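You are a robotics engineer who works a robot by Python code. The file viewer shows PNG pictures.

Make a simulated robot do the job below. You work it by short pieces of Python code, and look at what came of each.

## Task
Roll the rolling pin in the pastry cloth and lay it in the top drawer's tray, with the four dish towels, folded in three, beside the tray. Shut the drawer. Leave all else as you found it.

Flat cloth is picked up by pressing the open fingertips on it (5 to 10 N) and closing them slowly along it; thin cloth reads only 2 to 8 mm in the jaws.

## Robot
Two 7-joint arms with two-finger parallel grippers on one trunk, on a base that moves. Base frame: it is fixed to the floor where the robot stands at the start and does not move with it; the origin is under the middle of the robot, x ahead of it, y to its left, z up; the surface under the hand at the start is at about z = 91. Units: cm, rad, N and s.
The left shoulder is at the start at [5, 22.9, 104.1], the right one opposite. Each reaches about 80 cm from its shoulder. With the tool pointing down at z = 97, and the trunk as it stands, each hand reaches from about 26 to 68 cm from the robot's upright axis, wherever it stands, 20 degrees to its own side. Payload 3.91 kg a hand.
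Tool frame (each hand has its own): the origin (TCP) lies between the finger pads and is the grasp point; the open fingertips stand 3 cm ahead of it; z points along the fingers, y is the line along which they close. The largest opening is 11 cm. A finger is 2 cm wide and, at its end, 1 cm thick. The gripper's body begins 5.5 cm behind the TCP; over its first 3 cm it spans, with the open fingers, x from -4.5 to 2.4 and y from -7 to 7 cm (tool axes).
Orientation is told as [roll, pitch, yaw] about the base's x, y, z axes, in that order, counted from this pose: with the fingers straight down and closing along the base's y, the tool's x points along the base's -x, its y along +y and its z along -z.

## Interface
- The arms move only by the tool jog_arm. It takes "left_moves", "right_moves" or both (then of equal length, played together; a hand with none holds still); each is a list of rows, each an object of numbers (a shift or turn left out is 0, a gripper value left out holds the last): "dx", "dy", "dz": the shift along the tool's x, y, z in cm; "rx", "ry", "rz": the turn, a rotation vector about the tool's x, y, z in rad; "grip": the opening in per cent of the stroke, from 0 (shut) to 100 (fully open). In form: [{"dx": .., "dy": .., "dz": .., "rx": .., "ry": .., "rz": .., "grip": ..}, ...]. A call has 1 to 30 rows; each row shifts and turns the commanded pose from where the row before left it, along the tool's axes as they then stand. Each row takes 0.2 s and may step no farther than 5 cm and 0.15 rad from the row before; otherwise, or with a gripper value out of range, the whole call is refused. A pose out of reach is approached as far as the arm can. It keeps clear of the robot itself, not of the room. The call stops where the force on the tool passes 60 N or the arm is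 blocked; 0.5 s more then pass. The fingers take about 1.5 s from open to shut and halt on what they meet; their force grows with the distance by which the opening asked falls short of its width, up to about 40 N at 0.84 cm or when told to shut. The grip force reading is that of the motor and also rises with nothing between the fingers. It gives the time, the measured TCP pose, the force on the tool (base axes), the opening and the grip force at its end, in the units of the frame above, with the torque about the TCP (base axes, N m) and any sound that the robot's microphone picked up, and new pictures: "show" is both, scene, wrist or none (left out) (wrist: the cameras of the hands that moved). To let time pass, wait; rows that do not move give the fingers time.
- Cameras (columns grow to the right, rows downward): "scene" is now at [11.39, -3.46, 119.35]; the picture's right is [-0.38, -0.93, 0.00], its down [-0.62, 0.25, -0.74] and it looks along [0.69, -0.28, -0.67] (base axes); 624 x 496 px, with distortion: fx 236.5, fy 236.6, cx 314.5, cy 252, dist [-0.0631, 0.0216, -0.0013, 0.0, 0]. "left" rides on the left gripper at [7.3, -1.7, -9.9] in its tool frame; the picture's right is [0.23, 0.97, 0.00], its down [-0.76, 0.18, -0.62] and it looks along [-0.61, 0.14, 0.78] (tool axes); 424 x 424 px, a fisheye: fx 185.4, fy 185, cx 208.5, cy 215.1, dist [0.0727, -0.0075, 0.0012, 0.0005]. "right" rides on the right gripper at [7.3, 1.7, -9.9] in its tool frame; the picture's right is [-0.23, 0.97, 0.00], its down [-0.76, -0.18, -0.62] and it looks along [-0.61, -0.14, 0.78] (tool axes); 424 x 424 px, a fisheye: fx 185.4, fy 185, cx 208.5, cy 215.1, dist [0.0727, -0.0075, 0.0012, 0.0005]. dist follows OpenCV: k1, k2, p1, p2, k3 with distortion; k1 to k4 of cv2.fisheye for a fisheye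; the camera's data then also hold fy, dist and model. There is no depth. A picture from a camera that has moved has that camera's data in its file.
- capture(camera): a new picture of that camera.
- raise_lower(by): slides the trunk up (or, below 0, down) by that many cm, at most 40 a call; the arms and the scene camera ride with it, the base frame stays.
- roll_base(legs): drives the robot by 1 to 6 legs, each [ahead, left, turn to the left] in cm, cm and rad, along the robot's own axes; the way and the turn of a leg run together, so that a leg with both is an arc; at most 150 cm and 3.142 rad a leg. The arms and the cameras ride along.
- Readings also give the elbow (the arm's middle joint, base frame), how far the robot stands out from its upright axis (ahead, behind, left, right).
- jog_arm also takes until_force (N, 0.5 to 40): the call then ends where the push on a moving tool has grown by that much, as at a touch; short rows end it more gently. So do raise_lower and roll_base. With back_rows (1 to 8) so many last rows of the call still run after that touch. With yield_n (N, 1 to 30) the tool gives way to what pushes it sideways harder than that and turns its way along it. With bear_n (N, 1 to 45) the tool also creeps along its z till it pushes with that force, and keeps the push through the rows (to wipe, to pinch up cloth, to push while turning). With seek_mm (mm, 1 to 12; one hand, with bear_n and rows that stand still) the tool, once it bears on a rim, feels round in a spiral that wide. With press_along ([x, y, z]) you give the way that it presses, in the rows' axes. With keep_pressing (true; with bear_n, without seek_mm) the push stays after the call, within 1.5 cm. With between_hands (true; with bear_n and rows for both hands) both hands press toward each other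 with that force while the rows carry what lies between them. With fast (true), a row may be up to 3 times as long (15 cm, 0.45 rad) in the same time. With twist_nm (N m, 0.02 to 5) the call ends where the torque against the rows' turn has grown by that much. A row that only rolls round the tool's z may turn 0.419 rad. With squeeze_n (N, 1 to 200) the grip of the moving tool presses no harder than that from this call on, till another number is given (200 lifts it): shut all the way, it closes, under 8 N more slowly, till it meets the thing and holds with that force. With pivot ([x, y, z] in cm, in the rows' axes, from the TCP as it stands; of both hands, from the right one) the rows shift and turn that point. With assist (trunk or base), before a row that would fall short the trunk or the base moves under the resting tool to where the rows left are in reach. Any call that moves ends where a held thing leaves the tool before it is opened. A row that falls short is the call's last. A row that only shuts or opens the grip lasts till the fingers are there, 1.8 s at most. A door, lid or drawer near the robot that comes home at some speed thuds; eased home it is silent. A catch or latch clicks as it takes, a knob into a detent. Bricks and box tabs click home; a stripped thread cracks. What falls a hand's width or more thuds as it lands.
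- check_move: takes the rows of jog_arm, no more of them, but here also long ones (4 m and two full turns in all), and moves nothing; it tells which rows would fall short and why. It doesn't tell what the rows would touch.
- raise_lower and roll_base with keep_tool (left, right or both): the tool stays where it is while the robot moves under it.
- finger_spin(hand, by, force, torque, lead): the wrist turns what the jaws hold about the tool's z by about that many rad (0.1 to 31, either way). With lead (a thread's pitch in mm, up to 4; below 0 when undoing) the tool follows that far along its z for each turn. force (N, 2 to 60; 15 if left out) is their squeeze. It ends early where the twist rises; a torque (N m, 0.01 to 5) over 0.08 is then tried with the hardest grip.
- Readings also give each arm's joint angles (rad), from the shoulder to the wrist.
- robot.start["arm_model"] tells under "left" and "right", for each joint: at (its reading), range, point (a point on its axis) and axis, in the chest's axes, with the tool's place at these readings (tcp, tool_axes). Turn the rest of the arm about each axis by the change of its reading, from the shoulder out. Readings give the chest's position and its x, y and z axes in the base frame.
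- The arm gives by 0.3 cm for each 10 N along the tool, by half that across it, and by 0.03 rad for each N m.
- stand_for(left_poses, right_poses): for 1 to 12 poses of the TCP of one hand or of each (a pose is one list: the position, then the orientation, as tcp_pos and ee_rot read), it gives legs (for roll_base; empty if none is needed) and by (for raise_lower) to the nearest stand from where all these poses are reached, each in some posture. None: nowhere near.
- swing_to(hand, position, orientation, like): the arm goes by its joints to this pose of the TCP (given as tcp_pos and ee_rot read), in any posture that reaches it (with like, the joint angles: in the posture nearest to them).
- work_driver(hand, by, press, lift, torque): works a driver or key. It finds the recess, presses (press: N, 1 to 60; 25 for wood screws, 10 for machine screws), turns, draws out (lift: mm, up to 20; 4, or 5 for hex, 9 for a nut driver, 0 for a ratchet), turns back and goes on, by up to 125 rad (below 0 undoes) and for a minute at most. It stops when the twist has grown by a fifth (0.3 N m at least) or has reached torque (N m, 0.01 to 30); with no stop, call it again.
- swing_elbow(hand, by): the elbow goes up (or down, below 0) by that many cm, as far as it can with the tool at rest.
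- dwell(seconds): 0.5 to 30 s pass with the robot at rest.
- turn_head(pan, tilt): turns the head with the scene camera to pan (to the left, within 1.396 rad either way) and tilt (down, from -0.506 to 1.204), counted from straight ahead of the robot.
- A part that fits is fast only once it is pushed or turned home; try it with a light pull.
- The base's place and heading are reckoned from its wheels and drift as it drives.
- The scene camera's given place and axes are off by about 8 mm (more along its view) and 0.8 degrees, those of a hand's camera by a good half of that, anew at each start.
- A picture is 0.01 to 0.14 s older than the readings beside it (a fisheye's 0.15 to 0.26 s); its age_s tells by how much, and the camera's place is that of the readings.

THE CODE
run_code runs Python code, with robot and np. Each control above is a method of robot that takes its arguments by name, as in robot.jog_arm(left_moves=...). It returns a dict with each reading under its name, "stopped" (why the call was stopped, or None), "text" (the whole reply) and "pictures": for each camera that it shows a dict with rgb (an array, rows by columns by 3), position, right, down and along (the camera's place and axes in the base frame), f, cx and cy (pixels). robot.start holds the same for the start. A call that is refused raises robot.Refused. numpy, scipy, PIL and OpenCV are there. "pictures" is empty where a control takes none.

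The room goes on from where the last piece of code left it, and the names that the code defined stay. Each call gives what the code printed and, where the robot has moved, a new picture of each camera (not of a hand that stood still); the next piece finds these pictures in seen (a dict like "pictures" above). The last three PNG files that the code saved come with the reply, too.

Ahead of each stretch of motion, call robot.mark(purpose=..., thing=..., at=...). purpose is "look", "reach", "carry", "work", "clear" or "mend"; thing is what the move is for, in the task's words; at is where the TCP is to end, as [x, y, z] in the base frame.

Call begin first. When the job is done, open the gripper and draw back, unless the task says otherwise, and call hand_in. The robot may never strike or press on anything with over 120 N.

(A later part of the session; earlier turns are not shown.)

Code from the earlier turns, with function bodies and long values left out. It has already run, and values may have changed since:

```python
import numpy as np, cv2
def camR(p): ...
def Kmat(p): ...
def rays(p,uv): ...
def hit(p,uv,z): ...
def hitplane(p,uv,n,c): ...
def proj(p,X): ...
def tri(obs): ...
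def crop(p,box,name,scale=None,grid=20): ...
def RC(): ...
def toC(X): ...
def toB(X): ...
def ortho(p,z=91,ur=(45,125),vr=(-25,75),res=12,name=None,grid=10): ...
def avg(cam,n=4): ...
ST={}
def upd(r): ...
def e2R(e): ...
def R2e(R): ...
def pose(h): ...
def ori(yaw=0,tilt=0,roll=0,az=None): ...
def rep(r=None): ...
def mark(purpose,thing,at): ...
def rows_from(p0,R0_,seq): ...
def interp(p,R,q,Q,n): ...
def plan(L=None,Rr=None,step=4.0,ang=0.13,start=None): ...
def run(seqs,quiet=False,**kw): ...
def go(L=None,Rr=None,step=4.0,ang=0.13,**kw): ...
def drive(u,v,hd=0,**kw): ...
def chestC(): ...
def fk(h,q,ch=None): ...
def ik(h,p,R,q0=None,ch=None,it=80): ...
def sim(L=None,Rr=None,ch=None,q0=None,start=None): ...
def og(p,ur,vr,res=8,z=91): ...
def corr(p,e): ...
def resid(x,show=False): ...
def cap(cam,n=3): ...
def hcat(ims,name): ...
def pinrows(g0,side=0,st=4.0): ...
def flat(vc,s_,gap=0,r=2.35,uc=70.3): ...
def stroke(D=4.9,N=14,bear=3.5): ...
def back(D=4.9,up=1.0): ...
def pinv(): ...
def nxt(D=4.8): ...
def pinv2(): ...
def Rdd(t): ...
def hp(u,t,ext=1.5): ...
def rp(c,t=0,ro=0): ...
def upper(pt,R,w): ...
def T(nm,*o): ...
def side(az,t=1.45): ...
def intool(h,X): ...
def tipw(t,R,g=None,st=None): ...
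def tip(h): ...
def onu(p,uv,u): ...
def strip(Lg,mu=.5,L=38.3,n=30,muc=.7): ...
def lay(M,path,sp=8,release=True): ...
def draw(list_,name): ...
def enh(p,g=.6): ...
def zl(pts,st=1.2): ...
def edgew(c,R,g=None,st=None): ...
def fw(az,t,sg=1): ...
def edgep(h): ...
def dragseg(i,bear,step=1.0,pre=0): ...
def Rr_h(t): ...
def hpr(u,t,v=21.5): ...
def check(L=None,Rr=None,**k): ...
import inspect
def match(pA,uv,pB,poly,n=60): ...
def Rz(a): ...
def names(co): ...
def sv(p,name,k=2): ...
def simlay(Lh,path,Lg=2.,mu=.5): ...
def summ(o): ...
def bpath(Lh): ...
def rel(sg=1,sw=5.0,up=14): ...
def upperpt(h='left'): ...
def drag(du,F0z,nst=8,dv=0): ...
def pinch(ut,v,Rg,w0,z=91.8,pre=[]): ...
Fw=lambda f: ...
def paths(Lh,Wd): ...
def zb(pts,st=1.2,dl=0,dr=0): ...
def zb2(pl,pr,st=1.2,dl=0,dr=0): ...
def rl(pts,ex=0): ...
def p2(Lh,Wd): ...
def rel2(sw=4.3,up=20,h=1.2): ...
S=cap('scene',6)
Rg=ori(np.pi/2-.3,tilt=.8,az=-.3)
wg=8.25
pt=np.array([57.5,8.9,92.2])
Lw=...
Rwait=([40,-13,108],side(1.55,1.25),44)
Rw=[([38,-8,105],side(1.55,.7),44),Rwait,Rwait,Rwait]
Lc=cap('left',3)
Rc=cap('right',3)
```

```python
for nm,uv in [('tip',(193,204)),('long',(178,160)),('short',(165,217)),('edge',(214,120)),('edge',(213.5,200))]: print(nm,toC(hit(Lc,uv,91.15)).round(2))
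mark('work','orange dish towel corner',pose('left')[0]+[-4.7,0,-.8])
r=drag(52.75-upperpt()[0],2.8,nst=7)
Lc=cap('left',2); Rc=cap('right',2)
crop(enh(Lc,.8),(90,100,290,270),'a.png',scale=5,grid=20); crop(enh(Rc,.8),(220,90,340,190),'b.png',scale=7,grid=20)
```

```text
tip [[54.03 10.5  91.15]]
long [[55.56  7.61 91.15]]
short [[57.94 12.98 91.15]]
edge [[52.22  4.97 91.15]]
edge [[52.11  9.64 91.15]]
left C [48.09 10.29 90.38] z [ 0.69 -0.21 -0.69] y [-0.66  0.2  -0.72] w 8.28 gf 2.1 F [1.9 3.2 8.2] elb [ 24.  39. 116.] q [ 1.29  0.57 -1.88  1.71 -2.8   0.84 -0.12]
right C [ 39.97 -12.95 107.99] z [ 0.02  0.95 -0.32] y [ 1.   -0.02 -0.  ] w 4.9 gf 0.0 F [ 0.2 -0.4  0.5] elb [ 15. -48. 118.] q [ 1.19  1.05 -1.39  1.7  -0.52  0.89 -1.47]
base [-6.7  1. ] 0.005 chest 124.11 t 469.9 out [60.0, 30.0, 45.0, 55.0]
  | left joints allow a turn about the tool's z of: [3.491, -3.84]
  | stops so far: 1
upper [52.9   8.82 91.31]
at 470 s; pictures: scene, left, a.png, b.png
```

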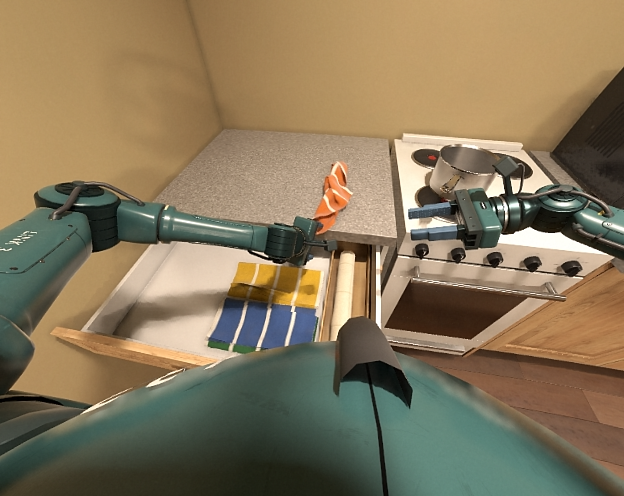

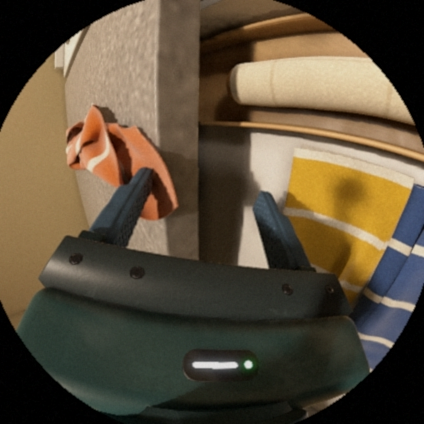

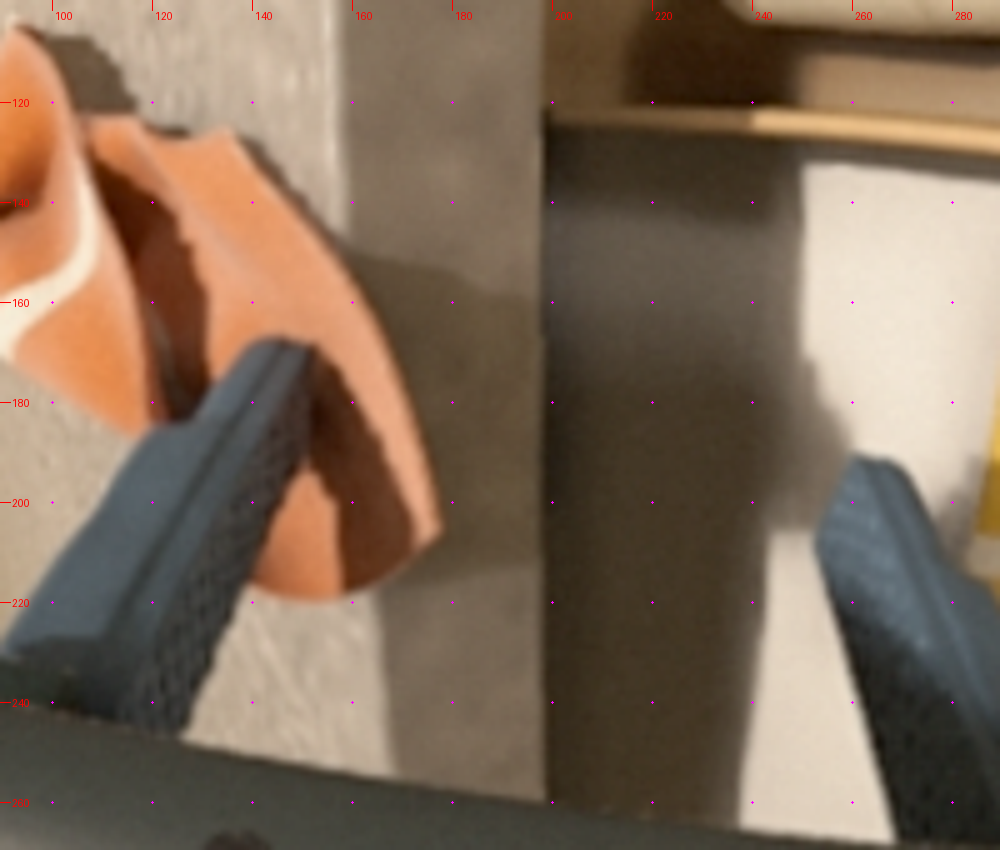

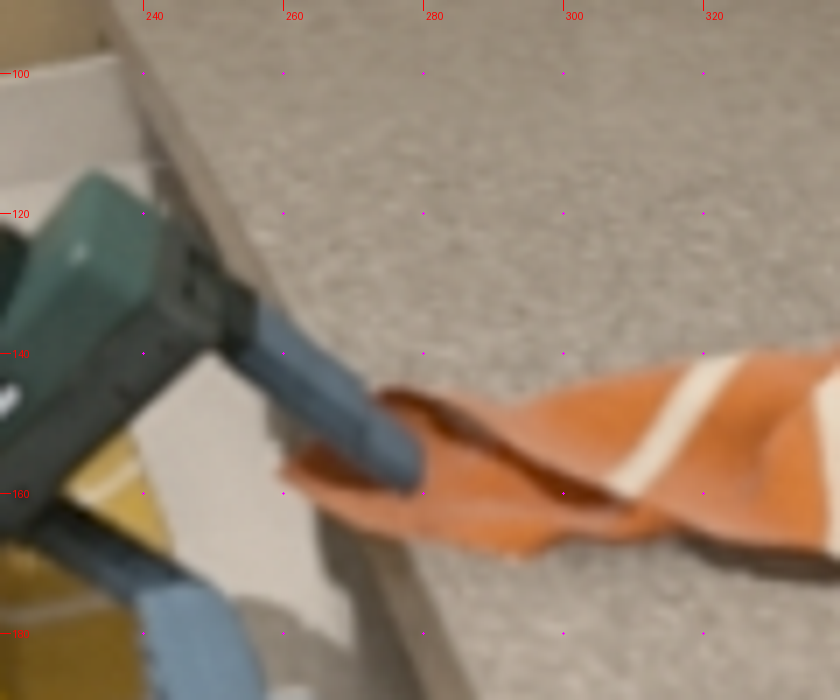

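```python
def pinch(ut,v,Rg,w0,z=91.8):
    W=[(upper([ut+.5,v,z],Rg,w0),Rg,None,.5),(upper([ut,v,z],Rg,w0),Rg,None,.5)]
    for w in np.linspace(w0,2.2,7)[1:]:
        W.append((upper([ut,v,z],Rg,w),Rg,float(100*w/11),1.5))
    W.append((upper([ut,v,z],Rg,1.1),Rg,0,1.5)); W.append((upper([ut,v,z],Rg,.2),Rg,0,1.5)); W.append((upper([ut,v,z],Rg,.2),Rg,0,1.5))
    return go(W,None)
mark('reach','orange dish towel corner',upper([51.95,9.2,91.8],Rg,.2))
r=pinch(51.95,9.2,Rg,8.25)
Lc=cap('left',2); Rc=cap('right',2)
crop(enh(Lc,.8),(110,100,290,270),'a.png',scale=5,grid=20); crop(enh(Rc,.8),(220,90,340,190),'b.png',scale=7,grid=20)
```

```text
left C [49.68  9.86 93.48] z [ 0.67 -0.22 -0.71] y [-0.67  0.21 -0.71] w 0.19 gf 39.5 F [0.1 3.7 2.7] elb [ 25.  39. 118.] q [ 1.37  0.56 -1.86  1.7  -2.64  0.84 -0.22]
right C [ 40.   -12.94 107.98] z [ 0.02  0.95 -0.32] y [ 1.   -0.02 -0.  ] w 4.9 gf 0.1 F [ 0.1 -0.3  0.6] elb [ 15. -48. 118.] q [ 1.19  1.05 -1.39  1.7  -0.52  0.89 -1.47]
base [-6.7  1. ] 0.005 chest 124.11 t 472.5 out [59.0, 30.0, 45.0, 55.0]
  | left joints allow a turn about the tool's z of: [3.491, -4.014]
  | stops so far: 1
at 473 s; pictures: scene, left, a.png, b.png
```

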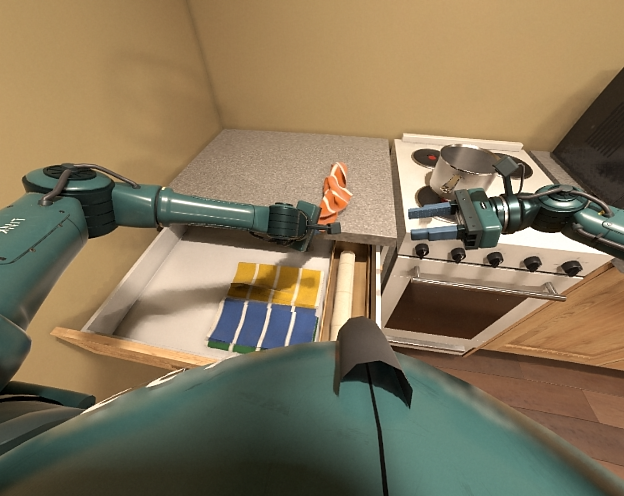

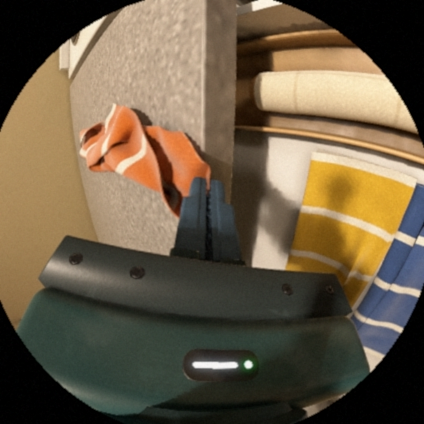

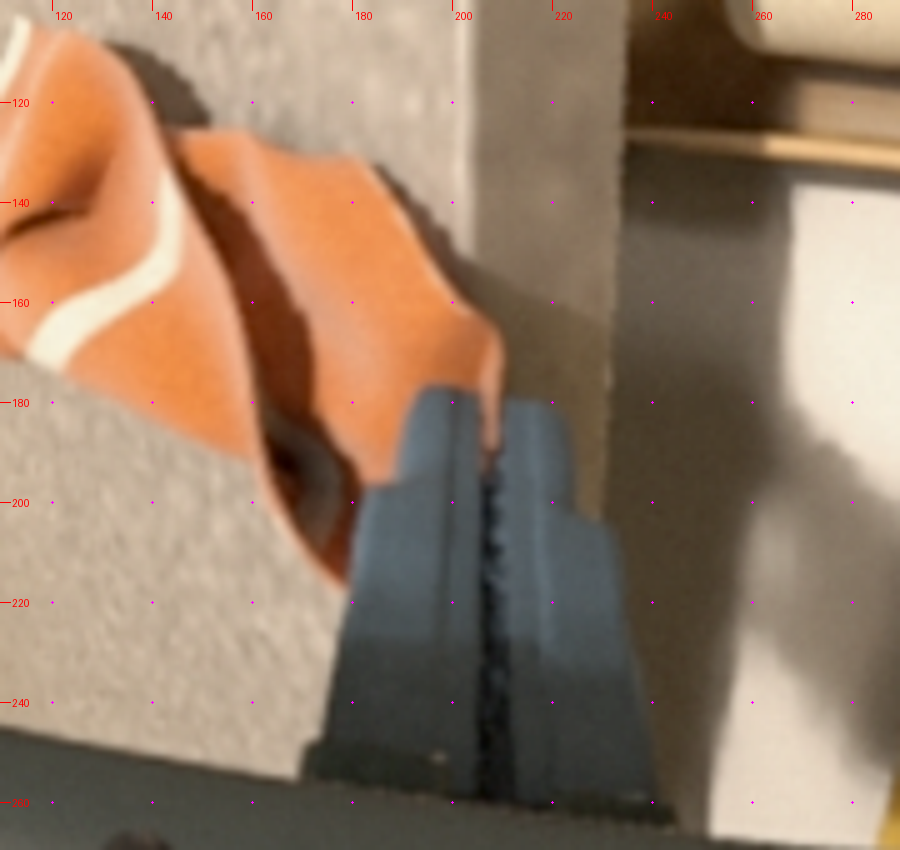

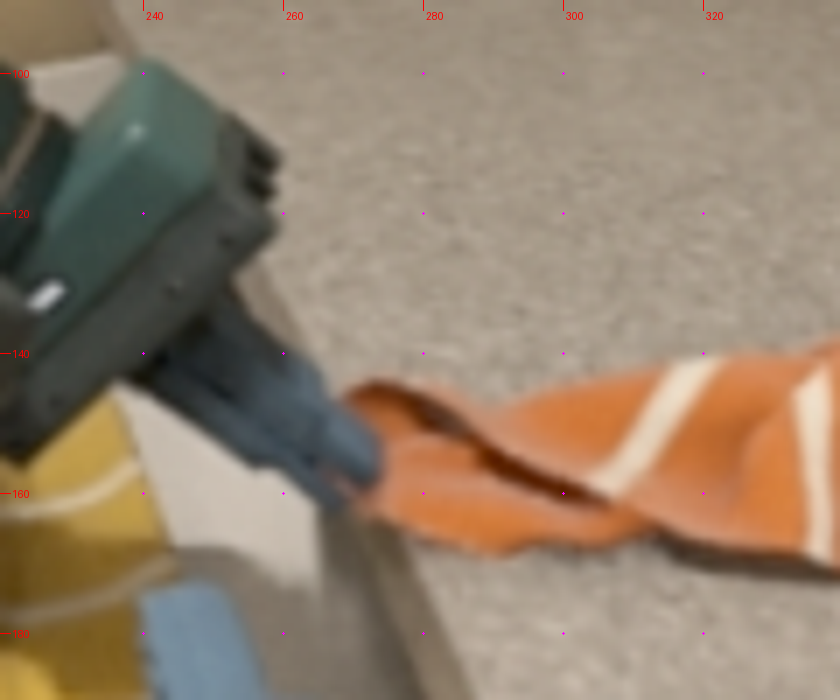

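```python
Rh=ori(np.pi/2,tilt=.5,az=-.3)
Lw=[tipw([51.6,9.2,93.5],Rg,0,.8),tipw([53,10,106],Rg,0,3),tipw([52,15,121],Rh,0,3),tipw([46,21,129.5],Rh,0,2),tipw([41,23,129.5],Rh,0,1)]
pr_,Rr_=pose('right')
Rw=[(pr_,Rr_,44)]*3+[([39,-5,106],side(1.5,1.35),44),([38,-1,105],side(1.5,1.4),44)]
sim(Lw,None); r=check(Lw,Rw)
if 'every row' in r['text']:
    mark('carry','orange dish towel',Lw[-1][0])
    r=go(Lw,Rw)
    r=robot.dwell(seconds=3)
    tipA=tip('left')
    S=cap('scene',2); Lc=cap('left',2); Rc=cap('right',2)
    crop(enh(S,.8),(150,40,330,310),'a.png',scale=4,grid=20); crop(enh(Rc,.7),(110,0,350,240),'b.png',scale=4,grid=20); crop(enh(Lc,.7),(130,80,350,290),'c.png',scale=4,grid=20)
```

```text
l [50. 10. 96.] err 0.0 0.00 q [ 1.41  0.58 -1.85  1.74 -2.62  0.87 -0.22] elb [ 25.  40. 119.] wr [ 37.  14. 109.] maxv 40
l [ 51.  11. 108.] err 0.0 0.00 q [ 1.67  0.63 -1.79  1.81 -2.26  0.95 -0.41] elb [ 24.  41. 126.] wr [ 38.  15. 121.] maxv 41
l [ 51.  15. 124.] err 0.0 0.00 q [ 1.97  0.61 -1.63  1.53 -1.54  1.35 -0.64] elb [ 23.  40. 134.] wr [ 42.  18. 140.] maxv 41
l [ 45.  21. 132.] err 0.0 0.00 q [ 2.14  0.79 -1.55  1.62 -1.41  1.54 -0.7 ] elb [ 18.  45. 137.] wr [ 36.  24. 149.] maxv 45
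l [ 40.  23. 132.] err 0.0 0.00 q [ 2.18  0.93 -1.52  1.81 -1.37  1.59 -0.65] elb [ 15.  48. 136.] wr [ 31.  26. 149.] maxv 48
every row is in reach
left C [ 39.54  23.41 132.05] z [ 0.46 -0.14 -0.88] y [-0.89 -0.04 -0.46] w 0.19 gf 40.5 F [-0.   2.3  1.1] elb [ 15.  48. 135.] q [ 2.15  0.93 -1.48  1.82 -1.39  1.61 -0.63]
right C [ 38.03  -1.12 104.98] z [ 0.07  0.98 -0.17] y [ 1.   -0.07 -0.  ] w 4.9 gf 0.1 F [ 0.  -0.3  0.4] elb [ 18. -43. 113.] q [ 1.02  0.82 -1.36  1.79 -0.54  0.54 -1.52]
base [-6.7  1. ] 0.005 chest 124.15 t 478.5 out [50.0, 30.0, 53.0, 51.0]
  | left joints allow a turn about the tool's z of: [2.269, -3.665]
  | right joints allow a turn about the tool's z of: [5.76, -1.92]
  | stops so far: 1
at 482 s; pictures: scene, right, left, a.png, b.png, c.png
```

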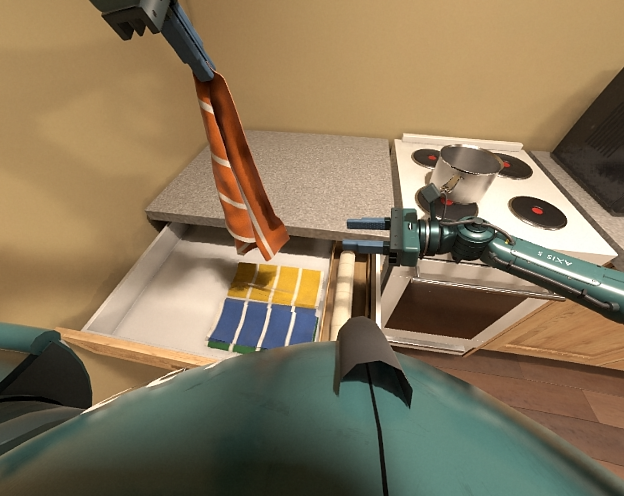

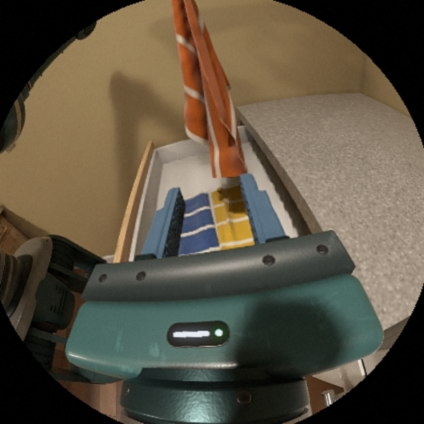

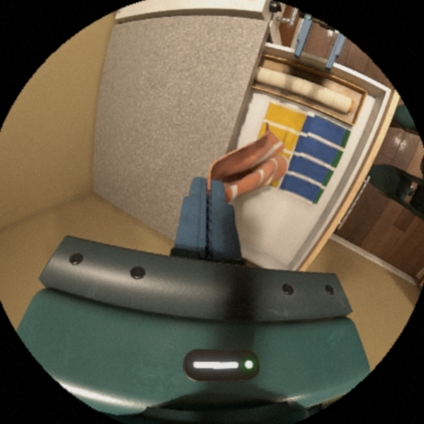

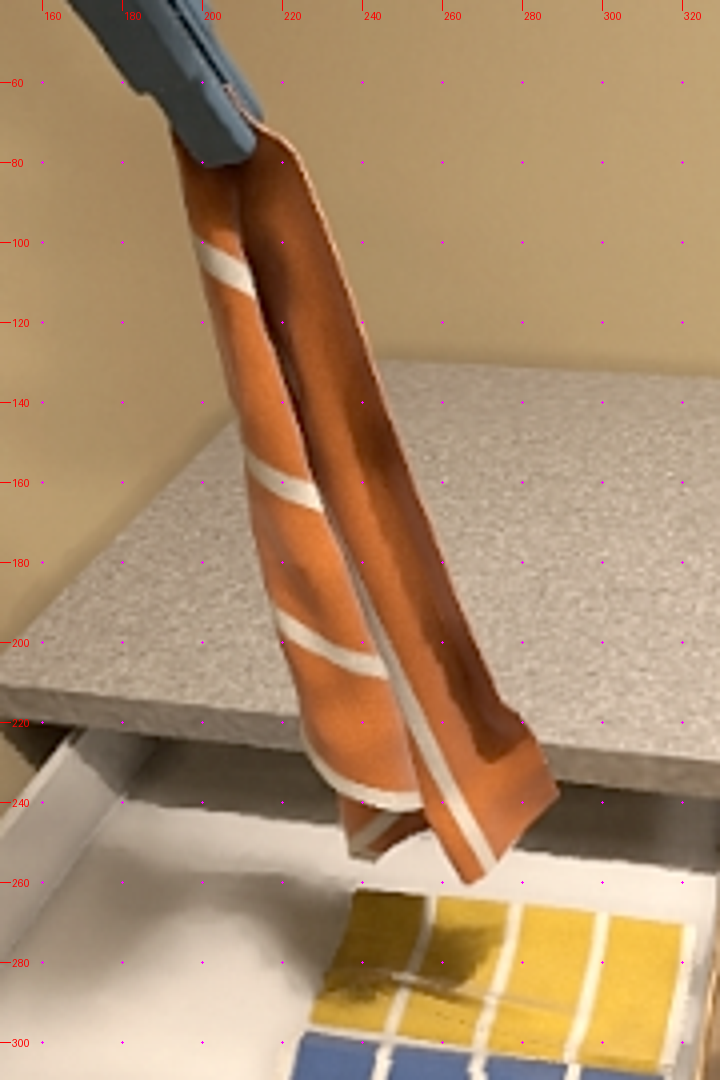

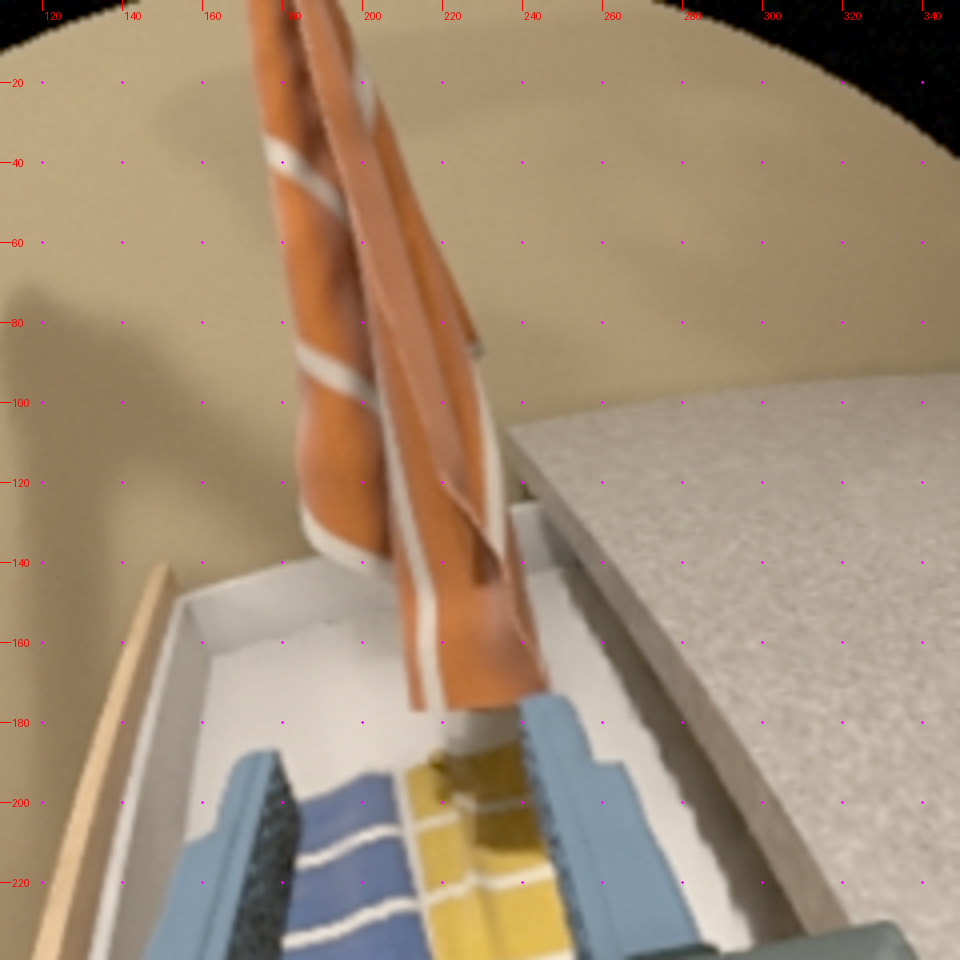

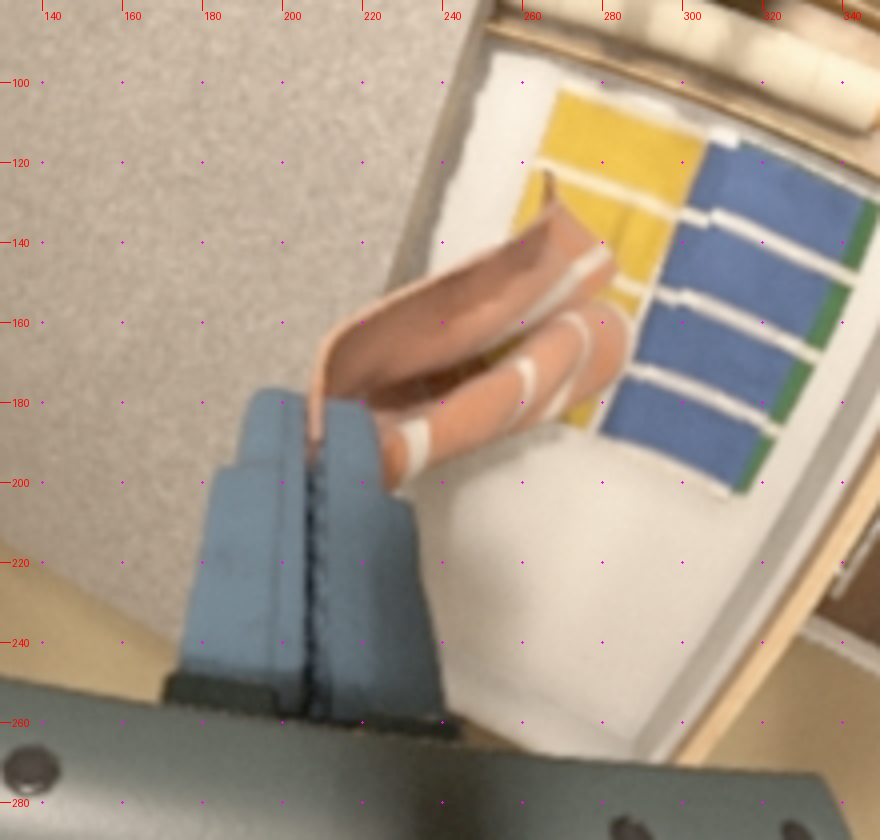

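```python
cp=toC(Rc['position']); X1=np.ravel(toC(hit(Rc,(229,87),100))); dv=(X1-cp)/np.linalg.norm(X1-cp)
for s in (26,30,34,38): X_=cp+dv*s; print(X_.round(1),round(np.linalg.norm(X_-tipA),1),proj(S,toB(X_)).round(0))
for yawf,azf,tf in [(5.5,.2,.35),(5.6,-.4,.4),(5.7,-.8,.4)]:
    Lw=[tipw([41.5,22.5,129],ori(np.pi/2+(yawf-np.pi/2)*s,tilt=.5+(tf-.5)*s,az=-.3+(azf+.3)*s)) for s in (.33,.66)]+[tipw([44,21,128.5],ori(yawf,tilt=tf,az=azf))]
    sim(Lw,None)
for az_ in (.4,.7):
    Rr_=side(az_,1.45); sim(None,[(np.array([41,17,105])-d*Rr_[:,2],Rr_) for d in (9,1)])
```

```text
[ 43.   15.1 109.4] 21.6 [[282. 192.]]
[ 43.7  19.  108.6] 21.4 [[265. 192.]]
[ 44.3  22.9 107.8] 21.9 [[249. 192.]]
[ 45.   26.7 107. ] 23.0 [[234. 192.]]
l [ 40.  23. 132.] err 0.0 0.00 q [ 2.2   0.86 -1.57  1.77 -1.39  1.64  0.66] elb [ 16.  46. 137.] wr [ 32.  24. 149.] maxv 48
l [ 40.  22. 132.] err 0.0 0.00 q [ 2.26  0.8  -1.65  1.73 -1.36  1.67  1.95] elb [ 16.  45. 139.] wr [ 33.  22. 149.] maxv 46
l [ 43.  21. 131.] err 0.2 0.01 q [ 2.76  0.38 -2.53  1.56 -0.77  1.23  2.96] elb [ 11.  35. 151.] wr [ 37.  20. 149.] maxv 44
l [ 40.  23. 132.] err 0.0 0.00 q [ 2.18  0.9  -1.55  1.77 -1.34  1.58  0.67] elb [ 15.  47. 136.] wr [ 32.  26. 149.] maxv 48
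l [ 40.  23. 132.] err 0.0 0.00 q [ 2.24  0.89 -1.63  1.74 -1.28  1.57  1.97] elb [ 15.  47. 137.] wr [ 33.  26. 149.] maxv 47
l [ 43.  21. 131.] err 0.4 0.03 q [ 2.76  0.53 -2.53  1.58 -0.67  1.13  2.96] elb [ 10.  39. 149.] wr [ 37.  25. 149.] maxv 46
l [ 40.  23. 132.] err 0.0 0.00 q [ 2.17  0.92 -1.54  1.75 -1.3   1.56  0.68] elb [ 15.  48. 136.] wr [ 33.  27. 149.] maxv 48
l [ 40.  23. 132.] err 0.0 0.00 q [ 2.23  0.91 -1.64  1.69 -1.19  1.54  1.99] elb [ 15.  47. 137.] wr [ 34.  28. 149.] maxv 47
l [ 43.  22. 131.] err 0.4 0.03 q [ 2.71  0.56 -2.53  1.5  -0.54  1.19  2.96] elb [ 11.  40. 148.] wr [ 39.  28. 149.] maxv 47
r [ 33.  14. 106.] err 0.0 0.00 q [ 1.06  0.08 -1.76  2.01 -0.43 -1.58 -1.6 ] elb [ 26. -22. 109.] wr [ 15.   6. 108.] maxv -22
r [ 40.  17. 105.] err 0.0 0.00 q [ 1.1   0.03 -1.7   1.73 -0.37 -1.35 -1.54] elb [ 26. -20. 110.] wr [ 23.   9. 107.] maxv -20
r [ 34.  11. 106.] err 0.0 0.00 q [ 1.17  0.34 -1.79  2.11 -0.42 -1.14 -1.52] elb [ 26. -30. 112.] wr [ 20.  -1. 108.] maxv -30
r [ 40.  16. 105.] err 0.0 0.00 q [ 1.2   0.19 -1.75  1.8  -0.37 -0.97 -1.48] elb [ 27. -25. 113.] wr [ 26.   4. 107.] maxv -25
at 482 s; pictures: none, as the robot has not moved
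```

```python
yawf,azf,tf=5.3,-.5,.35
Lw=[tipw([41.5,22.5,129.3],ori(np.pi/2+(yawf-np.pi/2)*s,tilt=.5+(tf-.5)*s,az=-.3+(azf+.3)*s)) for s in (.33,.66)]+[tipw([43,21,129],ori(yawf,tilt=tf,az=azf))]
r=check(Lw,None)
if 'every row' in r['text']:
    mark('carry','orange dish towel',Lw[-1][0])
    r=go(Lw,None,ang=.14)
    r=robot.dwell(seconds=3)
    tipA=tip('left')
    S=cap('scene',2); Lc=cap('left',2); Rc=cap('right',2)
    crop(enh(S,.8),(170,40,350,310),'a.png',scale=4,grid=20); crop(enh(Rc,.7),(110,0,350,240),'b.png',scale=4,grid=20); crop(enh(Lc,.7),(90,80,330,290),'c.png',scale=4,grid=20)
```

```text
every row is in reach
left C [ 42.13  21.54 131.76] z [ 0.3  -0.16 -0.94] y [0.81 0.57 0.16] w 0.19 gf 39.7 F [0.  2.  0.3] elb [ 16.  44. 140.] q [ 2.31  0.77 -1.78  1.58 -1.15  1.55  2.97]
right C [ 38.01  -1.08 105.  ] z [ 0.07  0.98 -0.17] y [ 1.   -0.07 -0.  ] w 4.9 gf 0.0 F [ 0.1 -0.2  0.4] elb [ 18. -43. 113.] q [ 1.03  0.83 -1.38  1.79 -0.52  0.54 -1.53]
base [-6.7  1. ] 0.005 chest 124.08 t 488.0 out [53.0, 30.0, 50.0, 51.0]
  | left joints allow a turn about the tool's z of: [5.934, 0.0]
  | stops so far: 1
at 491 s; pictures: scene, left, a.png, b.png, c.png
```

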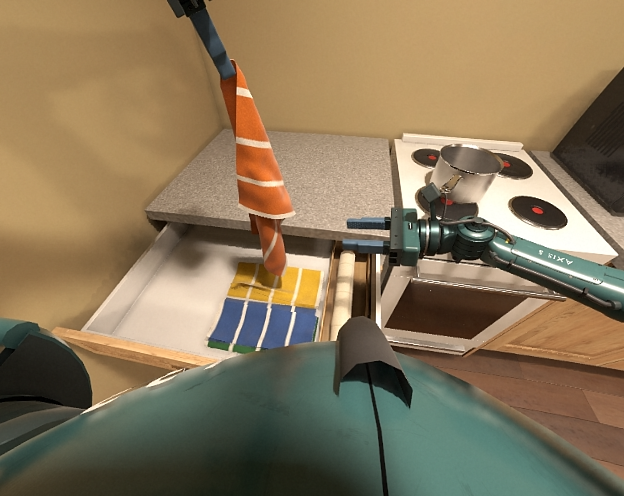

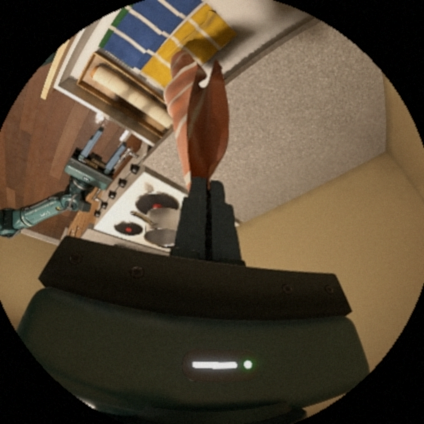

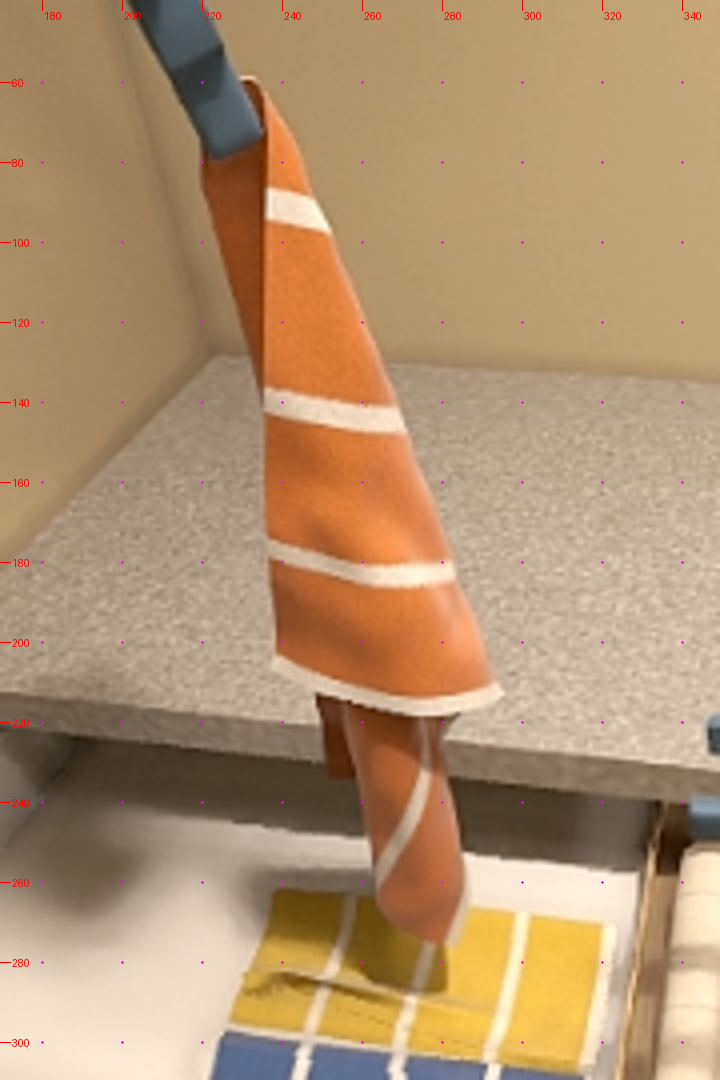

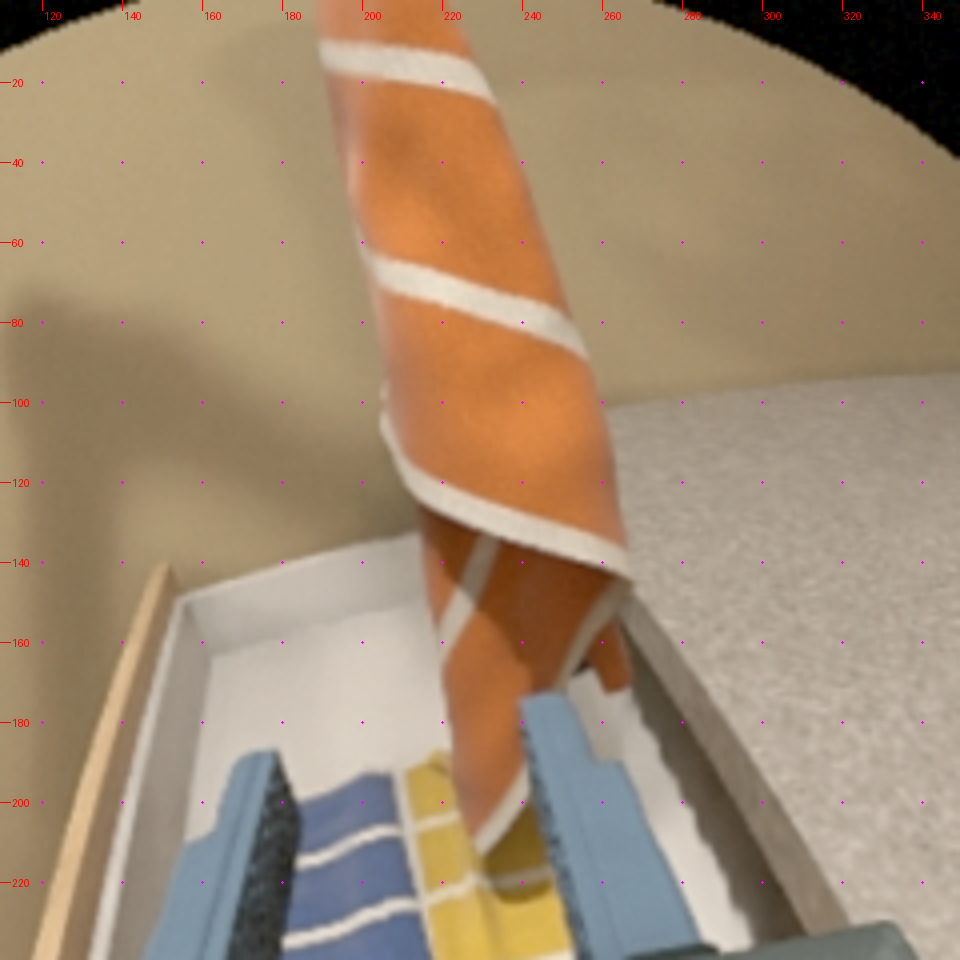

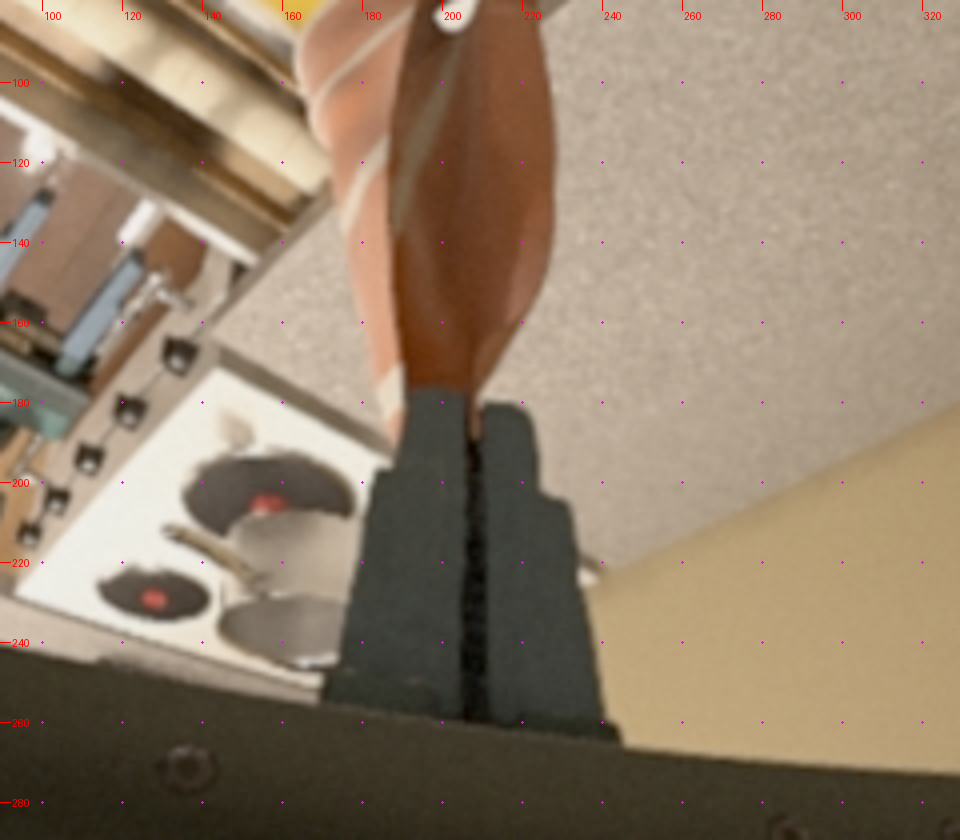

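```python
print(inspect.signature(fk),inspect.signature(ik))
Bc=T('B',(S,(238,207)),(Rc,(205,96)))
eR=[(205,96),(205,108),(212,123),(235,133),(266,143)]
for uv in [(250,213),(265,217),(280,218),(295,214)]:
    b=match(S,uv,Rc,eR); print('long',uv,round(b[0],2),b[1].round(1))
print(fk('left',np.array(ST['left_joint angles'])))
q1=[2.1,1.0,-1.8,1.6,-1.2,1.4,-2.9]
for f in (.3,.6,.9):
  for yw in (-1.57,-1.0):
    Rt=Fw(f)@ori(yw,tilt=.5,az=yw)
    print('f',f,'yaw',yw)
    try: sim([tipw(p_,Rt) for p_ in ([49,33,114],[33,33,101],[50,33,87],[39,33,79])],None,q0={'left':np.array(q1)})
    except Exception as e: print('ERR',e); break
```

```text
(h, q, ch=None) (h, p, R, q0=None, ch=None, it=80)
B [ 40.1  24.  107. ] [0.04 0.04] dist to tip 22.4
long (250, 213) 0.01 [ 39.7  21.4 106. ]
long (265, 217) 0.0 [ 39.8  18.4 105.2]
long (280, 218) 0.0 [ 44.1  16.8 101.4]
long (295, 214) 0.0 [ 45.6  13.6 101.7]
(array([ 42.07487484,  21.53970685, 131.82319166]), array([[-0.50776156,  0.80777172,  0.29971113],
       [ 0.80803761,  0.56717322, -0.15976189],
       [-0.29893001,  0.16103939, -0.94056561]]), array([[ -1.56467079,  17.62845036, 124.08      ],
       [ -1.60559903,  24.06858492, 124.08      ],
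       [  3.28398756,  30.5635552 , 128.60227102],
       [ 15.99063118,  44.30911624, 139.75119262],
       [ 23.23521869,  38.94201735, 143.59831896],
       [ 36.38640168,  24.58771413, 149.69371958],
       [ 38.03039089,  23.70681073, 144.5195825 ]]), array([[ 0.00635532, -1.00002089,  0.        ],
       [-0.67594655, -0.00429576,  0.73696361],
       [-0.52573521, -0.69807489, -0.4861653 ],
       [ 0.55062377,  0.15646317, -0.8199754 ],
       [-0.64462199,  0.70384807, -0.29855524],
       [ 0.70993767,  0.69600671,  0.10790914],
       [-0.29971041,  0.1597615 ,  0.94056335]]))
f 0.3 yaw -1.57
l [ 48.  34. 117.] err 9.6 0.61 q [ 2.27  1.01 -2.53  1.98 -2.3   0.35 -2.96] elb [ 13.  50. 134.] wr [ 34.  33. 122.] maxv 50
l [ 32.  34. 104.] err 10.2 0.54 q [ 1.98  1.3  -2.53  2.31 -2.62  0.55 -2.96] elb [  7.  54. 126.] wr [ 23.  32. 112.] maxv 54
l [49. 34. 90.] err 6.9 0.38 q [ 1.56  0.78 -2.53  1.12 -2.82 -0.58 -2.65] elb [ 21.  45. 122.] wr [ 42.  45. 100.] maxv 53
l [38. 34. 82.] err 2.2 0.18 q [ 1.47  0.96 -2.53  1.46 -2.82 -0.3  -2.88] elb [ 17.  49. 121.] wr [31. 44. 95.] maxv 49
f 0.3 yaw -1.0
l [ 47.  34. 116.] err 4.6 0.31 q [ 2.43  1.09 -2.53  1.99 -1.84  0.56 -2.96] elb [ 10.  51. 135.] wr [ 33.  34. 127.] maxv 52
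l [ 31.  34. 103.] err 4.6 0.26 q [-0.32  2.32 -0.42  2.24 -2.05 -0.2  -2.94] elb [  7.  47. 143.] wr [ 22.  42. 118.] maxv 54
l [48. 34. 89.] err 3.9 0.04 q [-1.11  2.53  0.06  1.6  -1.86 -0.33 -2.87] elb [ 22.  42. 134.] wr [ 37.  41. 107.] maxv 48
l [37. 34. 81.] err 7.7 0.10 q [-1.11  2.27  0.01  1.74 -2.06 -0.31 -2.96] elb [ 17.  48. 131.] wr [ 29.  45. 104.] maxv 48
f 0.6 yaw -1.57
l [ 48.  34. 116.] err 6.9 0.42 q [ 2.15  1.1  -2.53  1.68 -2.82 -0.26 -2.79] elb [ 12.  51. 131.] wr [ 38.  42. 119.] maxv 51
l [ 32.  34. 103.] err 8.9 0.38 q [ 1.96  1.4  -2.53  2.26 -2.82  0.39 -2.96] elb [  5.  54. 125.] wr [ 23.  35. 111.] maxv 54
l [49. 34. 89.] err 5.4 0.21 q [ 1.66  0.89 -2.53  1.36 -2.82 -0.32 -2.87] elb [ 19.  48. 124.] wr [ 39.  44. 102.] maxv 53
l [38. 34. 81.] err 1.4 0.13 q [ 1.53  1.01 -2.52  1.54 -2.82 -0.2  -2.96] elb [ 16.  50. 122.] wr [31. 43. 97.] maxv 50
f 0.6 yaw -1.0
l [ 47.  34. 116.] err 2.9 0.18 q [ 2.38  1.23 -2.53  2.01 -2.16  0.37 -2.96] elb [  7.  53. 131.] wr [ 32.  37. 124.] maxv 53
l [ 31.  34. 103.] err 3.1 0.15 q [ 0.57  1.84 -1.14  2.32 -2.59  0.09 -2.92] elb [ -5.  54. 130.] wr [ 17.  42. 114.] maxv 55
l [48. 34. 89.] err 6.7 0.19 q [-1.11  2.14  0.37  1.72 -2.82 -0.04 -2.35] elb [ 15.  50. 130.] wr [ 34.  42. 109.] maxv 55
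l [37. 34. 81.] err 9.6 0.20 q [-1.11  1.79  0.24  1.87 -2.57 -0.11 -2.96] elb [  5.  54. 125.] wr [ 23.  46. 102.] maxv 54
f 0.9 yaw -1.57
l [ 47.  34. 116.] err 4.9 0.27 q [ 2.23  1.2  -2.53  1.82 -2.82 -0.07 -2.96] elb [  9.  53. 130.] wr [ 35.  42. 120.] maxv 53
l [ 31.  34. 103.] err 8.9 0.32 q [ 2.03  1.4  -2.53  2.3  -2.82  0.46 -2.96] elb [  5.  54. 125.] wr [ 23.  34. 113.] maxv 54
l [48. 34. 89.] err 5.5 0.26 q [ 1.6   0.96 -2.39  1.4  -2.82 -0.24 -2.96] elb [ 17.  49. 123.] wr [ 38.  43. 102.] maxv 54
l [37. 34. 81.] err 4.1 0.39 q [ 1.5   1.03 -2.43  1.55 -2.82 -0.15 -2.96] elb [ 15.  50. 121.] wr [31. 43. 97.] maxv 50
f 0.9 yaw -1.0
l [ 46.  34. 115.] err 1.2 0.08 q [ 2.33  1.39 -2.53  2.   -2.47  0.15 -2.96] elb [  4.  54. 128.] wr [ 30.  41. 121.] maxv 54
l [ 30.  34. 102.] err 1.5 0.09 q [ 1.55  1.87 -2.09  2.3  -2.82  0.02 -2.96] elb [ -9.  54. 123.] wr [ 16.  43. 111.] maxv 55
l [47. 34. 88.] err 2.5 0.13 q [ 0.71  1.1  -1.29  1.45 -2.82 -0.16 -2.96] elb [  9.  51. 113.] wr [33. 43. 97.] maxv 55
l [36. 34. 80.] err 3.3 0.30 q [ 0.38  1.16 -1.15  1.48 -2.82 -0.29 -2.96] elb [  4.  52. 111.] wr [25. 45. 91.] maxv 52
at 491 s; pictures: none, as the robot has not moved
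```

```python
from scipy.optimize import least_squares
q_now=np.array(ST['left_joint angles'])
tpn=np.array([42,23,129.]); Rt=ori(2.2,tilt=.35,az=-.4); pt_=tpn-3*Rt[:,2]
o=ik('left',pt_,Rt,q0=np.array([2.3,.8,-1.7,1.6,1.9,-1.55,2.8])); print(o)
q_b2=np.array(o[0])
def path_q(qa,qb,n=8):
    pa=fk('left',qa)[0]; pb=fk('left',qb)[0]
    for s in np.linspace(0,1,n+1):
        p_,R_,J_,_=fk('left',qa+(qb-qa)*s)
        d_=pb-pa; t_=np.clip((p_-pa)@d_/max(d_@d_,1e-6),0,1)
        print(round(s,2),'tcp',p_.round(0),'z',R_[:,2].round(2),'x',R_[:,0].round(2),'elb',J_[3].round(0),'dev',round(np.linalg.norm(p_-pa-t_*d_),1))
path_q(q_now,q_b2)
```

```text
(array([ 2.47783269,  0.79149136, -1.99208625,  1.63060226,  2.06831795,
       -1.47140191,  2.96197   ]), np.float64(0.009550977692892442), 0.00011153061717982425, array([[ -1.56467079,  17.62845036, 124.08      ],
       [ -1.60559903,  24.06858492, 124.08      ],
       [  2.379435  ,  30.71318478, 129.22897364],
       [ 13.13205827,  44.9325346 , 141.75439574],
       [ 20.78221417,  39.7729007 , 145.06253561],
       [ 35.04468648,  25.93179612, 149.66259709],
       [ 36.78541551,  25.19997834, 144.49687369]]))
0.0 tcp [ 42.  22. 132.] z [ 0.3  -0.16 -0.94] x [-0.51  0.81 -0.3 ] elb [ 16.  44. 140.] dev 0.0
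0.12 tcp [ 41.  13. 136.] z [ 0.24 -0.63 -0.73] x [-0.47  0.59 -0.66] elb [ 16.  44. 140.] dev 9.8
0.25 tcp [ 41.   8. 143.] z [ 0.25 -0.91 -0.34] x [-0.55  0.16 -0.82] elb [ 15.  44. 140.] dev 18.1
0.38 tcp [ 43.   8. 151.] z [ 0.39 -0.92  0.06] x [-0.66 -0.32 -0.68] elb [ 15.  45. 141.] dev 23.6
0.5 tcp [ 48.  11. 155.] z [ 0.64 -0.72  0.26] x [-0.66 -0.69 -0.29] elb [ 15.  45. 141.] dev 25.6
0.62 tcp [ 52.  17. 153.] z [ 0.88 -0.44  0.15] x [-0.46 -0.87  0.16] elb [ 14.  45. 141.] dev 23.6
0.75 tcp [ 53.  21. 146.] z [ 0.95 -0.22 -0.21] x [-0.1  -0.88  0.46] elb [ 14.  45. 141.] dev 18.0
0.88 tcp [ 50.  23. 137.] z [ 0.75 -0.13 -0.64] x [ 0.29 -0.82  0.5 ] elb [ 14.  45. 142.] dev 9.5
1.0 tcp [ 41.  23. 132.] z [ 0.32 -0.13 -0.94] x [ 0.54 -0.79  0.29] elb [ 13.  45. 142.] dev 0.0
at 491 s; pictures: none, as the robot has not moved
```

```python
Rt=ori(2.0,tilt=.35,az=-.5); pt_=tpn-3*Rt[:,2]
o=ik('left',pt_,Rt,q0=np.array([2.3,.8,-1.7,1.6,1.9,-1.55,2.7])); q_b2=np.array(o[0]); print(q_b2.round(2),o[1],o[2])
def midq(tgt,w):
    f=lambda a: np.r_[fk('left',np.r_[a,w])[0]-tgt,.5*(a-q_now[:4]),.05*max(0,fk('left',np.r_[a,w])[2][3][1]-50)]
    return np.r_[least_squares(f,q_now[:4]).x,w]
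q_mid=midq(np.array([44,18,137.]),np.array([.55,-.15,2.85])); print(q_mid.round(2))
path_q(q_now,q_mid,4); path_q(q_mid,q_b2,4)
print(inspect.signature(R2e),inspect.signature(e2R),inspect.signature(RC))
```

```text
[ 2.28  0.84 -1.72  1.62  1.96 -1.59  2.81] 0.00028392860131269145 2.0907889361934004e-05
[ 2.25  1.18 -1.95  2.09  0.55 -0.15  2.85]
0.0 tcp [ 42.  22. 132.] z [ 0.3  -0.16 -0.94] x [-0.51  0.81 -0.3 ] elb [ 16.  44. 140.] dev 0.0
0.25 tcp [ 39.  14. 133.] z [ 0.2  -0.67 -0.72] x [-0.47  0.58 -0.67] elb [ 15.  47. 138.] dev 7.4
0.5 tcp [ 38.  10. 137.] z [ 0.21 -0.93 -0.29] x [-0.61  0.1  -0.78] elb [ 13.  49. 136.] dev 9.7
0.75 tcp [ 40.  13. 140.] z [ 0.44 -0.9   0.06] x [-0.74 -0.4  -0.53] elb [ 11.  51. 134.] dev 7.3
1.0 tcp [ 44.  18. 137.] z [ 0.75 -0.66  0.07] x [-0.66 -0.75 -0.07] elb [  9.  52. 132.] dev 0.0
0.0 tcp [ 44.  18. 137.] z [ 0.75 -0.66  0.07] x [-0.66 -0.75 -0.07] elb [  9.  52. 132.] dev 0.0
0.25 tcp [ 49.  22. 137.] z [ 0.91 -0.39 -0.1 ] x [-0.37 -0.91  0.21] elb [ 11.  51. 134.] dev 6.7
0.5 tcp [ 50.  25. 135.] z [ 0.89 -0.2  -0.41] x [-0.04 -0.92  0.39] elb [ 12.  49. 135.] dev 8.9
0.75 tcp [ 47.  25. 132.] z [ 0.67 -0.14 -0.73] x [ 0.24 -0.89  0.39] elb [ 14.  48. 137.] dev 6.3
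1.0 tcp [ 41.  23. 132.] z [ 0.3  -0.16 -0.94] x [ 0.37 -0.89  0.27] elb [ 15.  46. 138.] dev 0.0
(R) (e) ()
at 491 s; pictures: none, as the robot has not moved
```

```python
pl_,Rl_=pose('left')
cands={'RC':RC()@Rl_,'RCT':RC().T@Rl_}
key=min(cands,key=lambda k:np.abs(cands[k]-e2R(ST['left_ee_rot'])).max()); err=np.abs(cands[key]-e2R(ST['left_ee_rot'])).max(); print(key,err,toB(pl_),ST['left_tcp_pos'],R2e(cands[key]),ST['left_ee_rot'])
MB=RC() if key=='RC' else RC().T
def swing(h,q):
    p_,R_=fk(h,q)[:2]
    u_,_,vt_=np.linalg.svd(R_); R_=u_@vt_
    r=robot.swing_to(hand=h,position=[float(x) for x in toB(p_)],orientation=[float(x) for x in R2e(MB@R_)],like=[float(x) for x in q]); upd(r); rep(r); return r
if err<1e-6:
    mark('carry','orange dish towel',pt_)
    r=swing('left',q_mid)
    if abs(ST['left_joint angles'][4]-q_mid[4])<1.0:
        r=swing('left',q_b2)
        r=robot.dwell(seconds=3.5)
    tipA=tip('left')
    S=cap('scene',2); Lc=cap('left',2); Rc=cap('right',2)
    crop(enh(S,.8),(150,40,330,310),'a.png',scale=4,grid=20); crop(enh(Rc,.7),(110,0,350,240),'b.png',scale=4,grid=20); crop(enh(Lc,.7),(110,60,350,290),'c.png',scale=4,grid=20)
```

```text
RC 1.1102230246251565e-16 [ 47.24   2.68 131.76] [47.24, 2.68, 131.76] [ 0.168 -0.302 -1.426] [0.168, -0.302, -1.426]
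Traceback (most recent call last):
  File "code160", line 12, in <module>
    r=swing('left',q_mid)
  File "code160", line 9, in swing
    r=robot.swing_to(hand=h,position=[float(x) for x in toB(p_)],orientation=[float(x) for x in R2e(MB@R_)],like=[float(x) for x in q]); upd(r); rep(r); return r
Refused: it found no way there; nothing moved
at 491 s; pictures: scene
```

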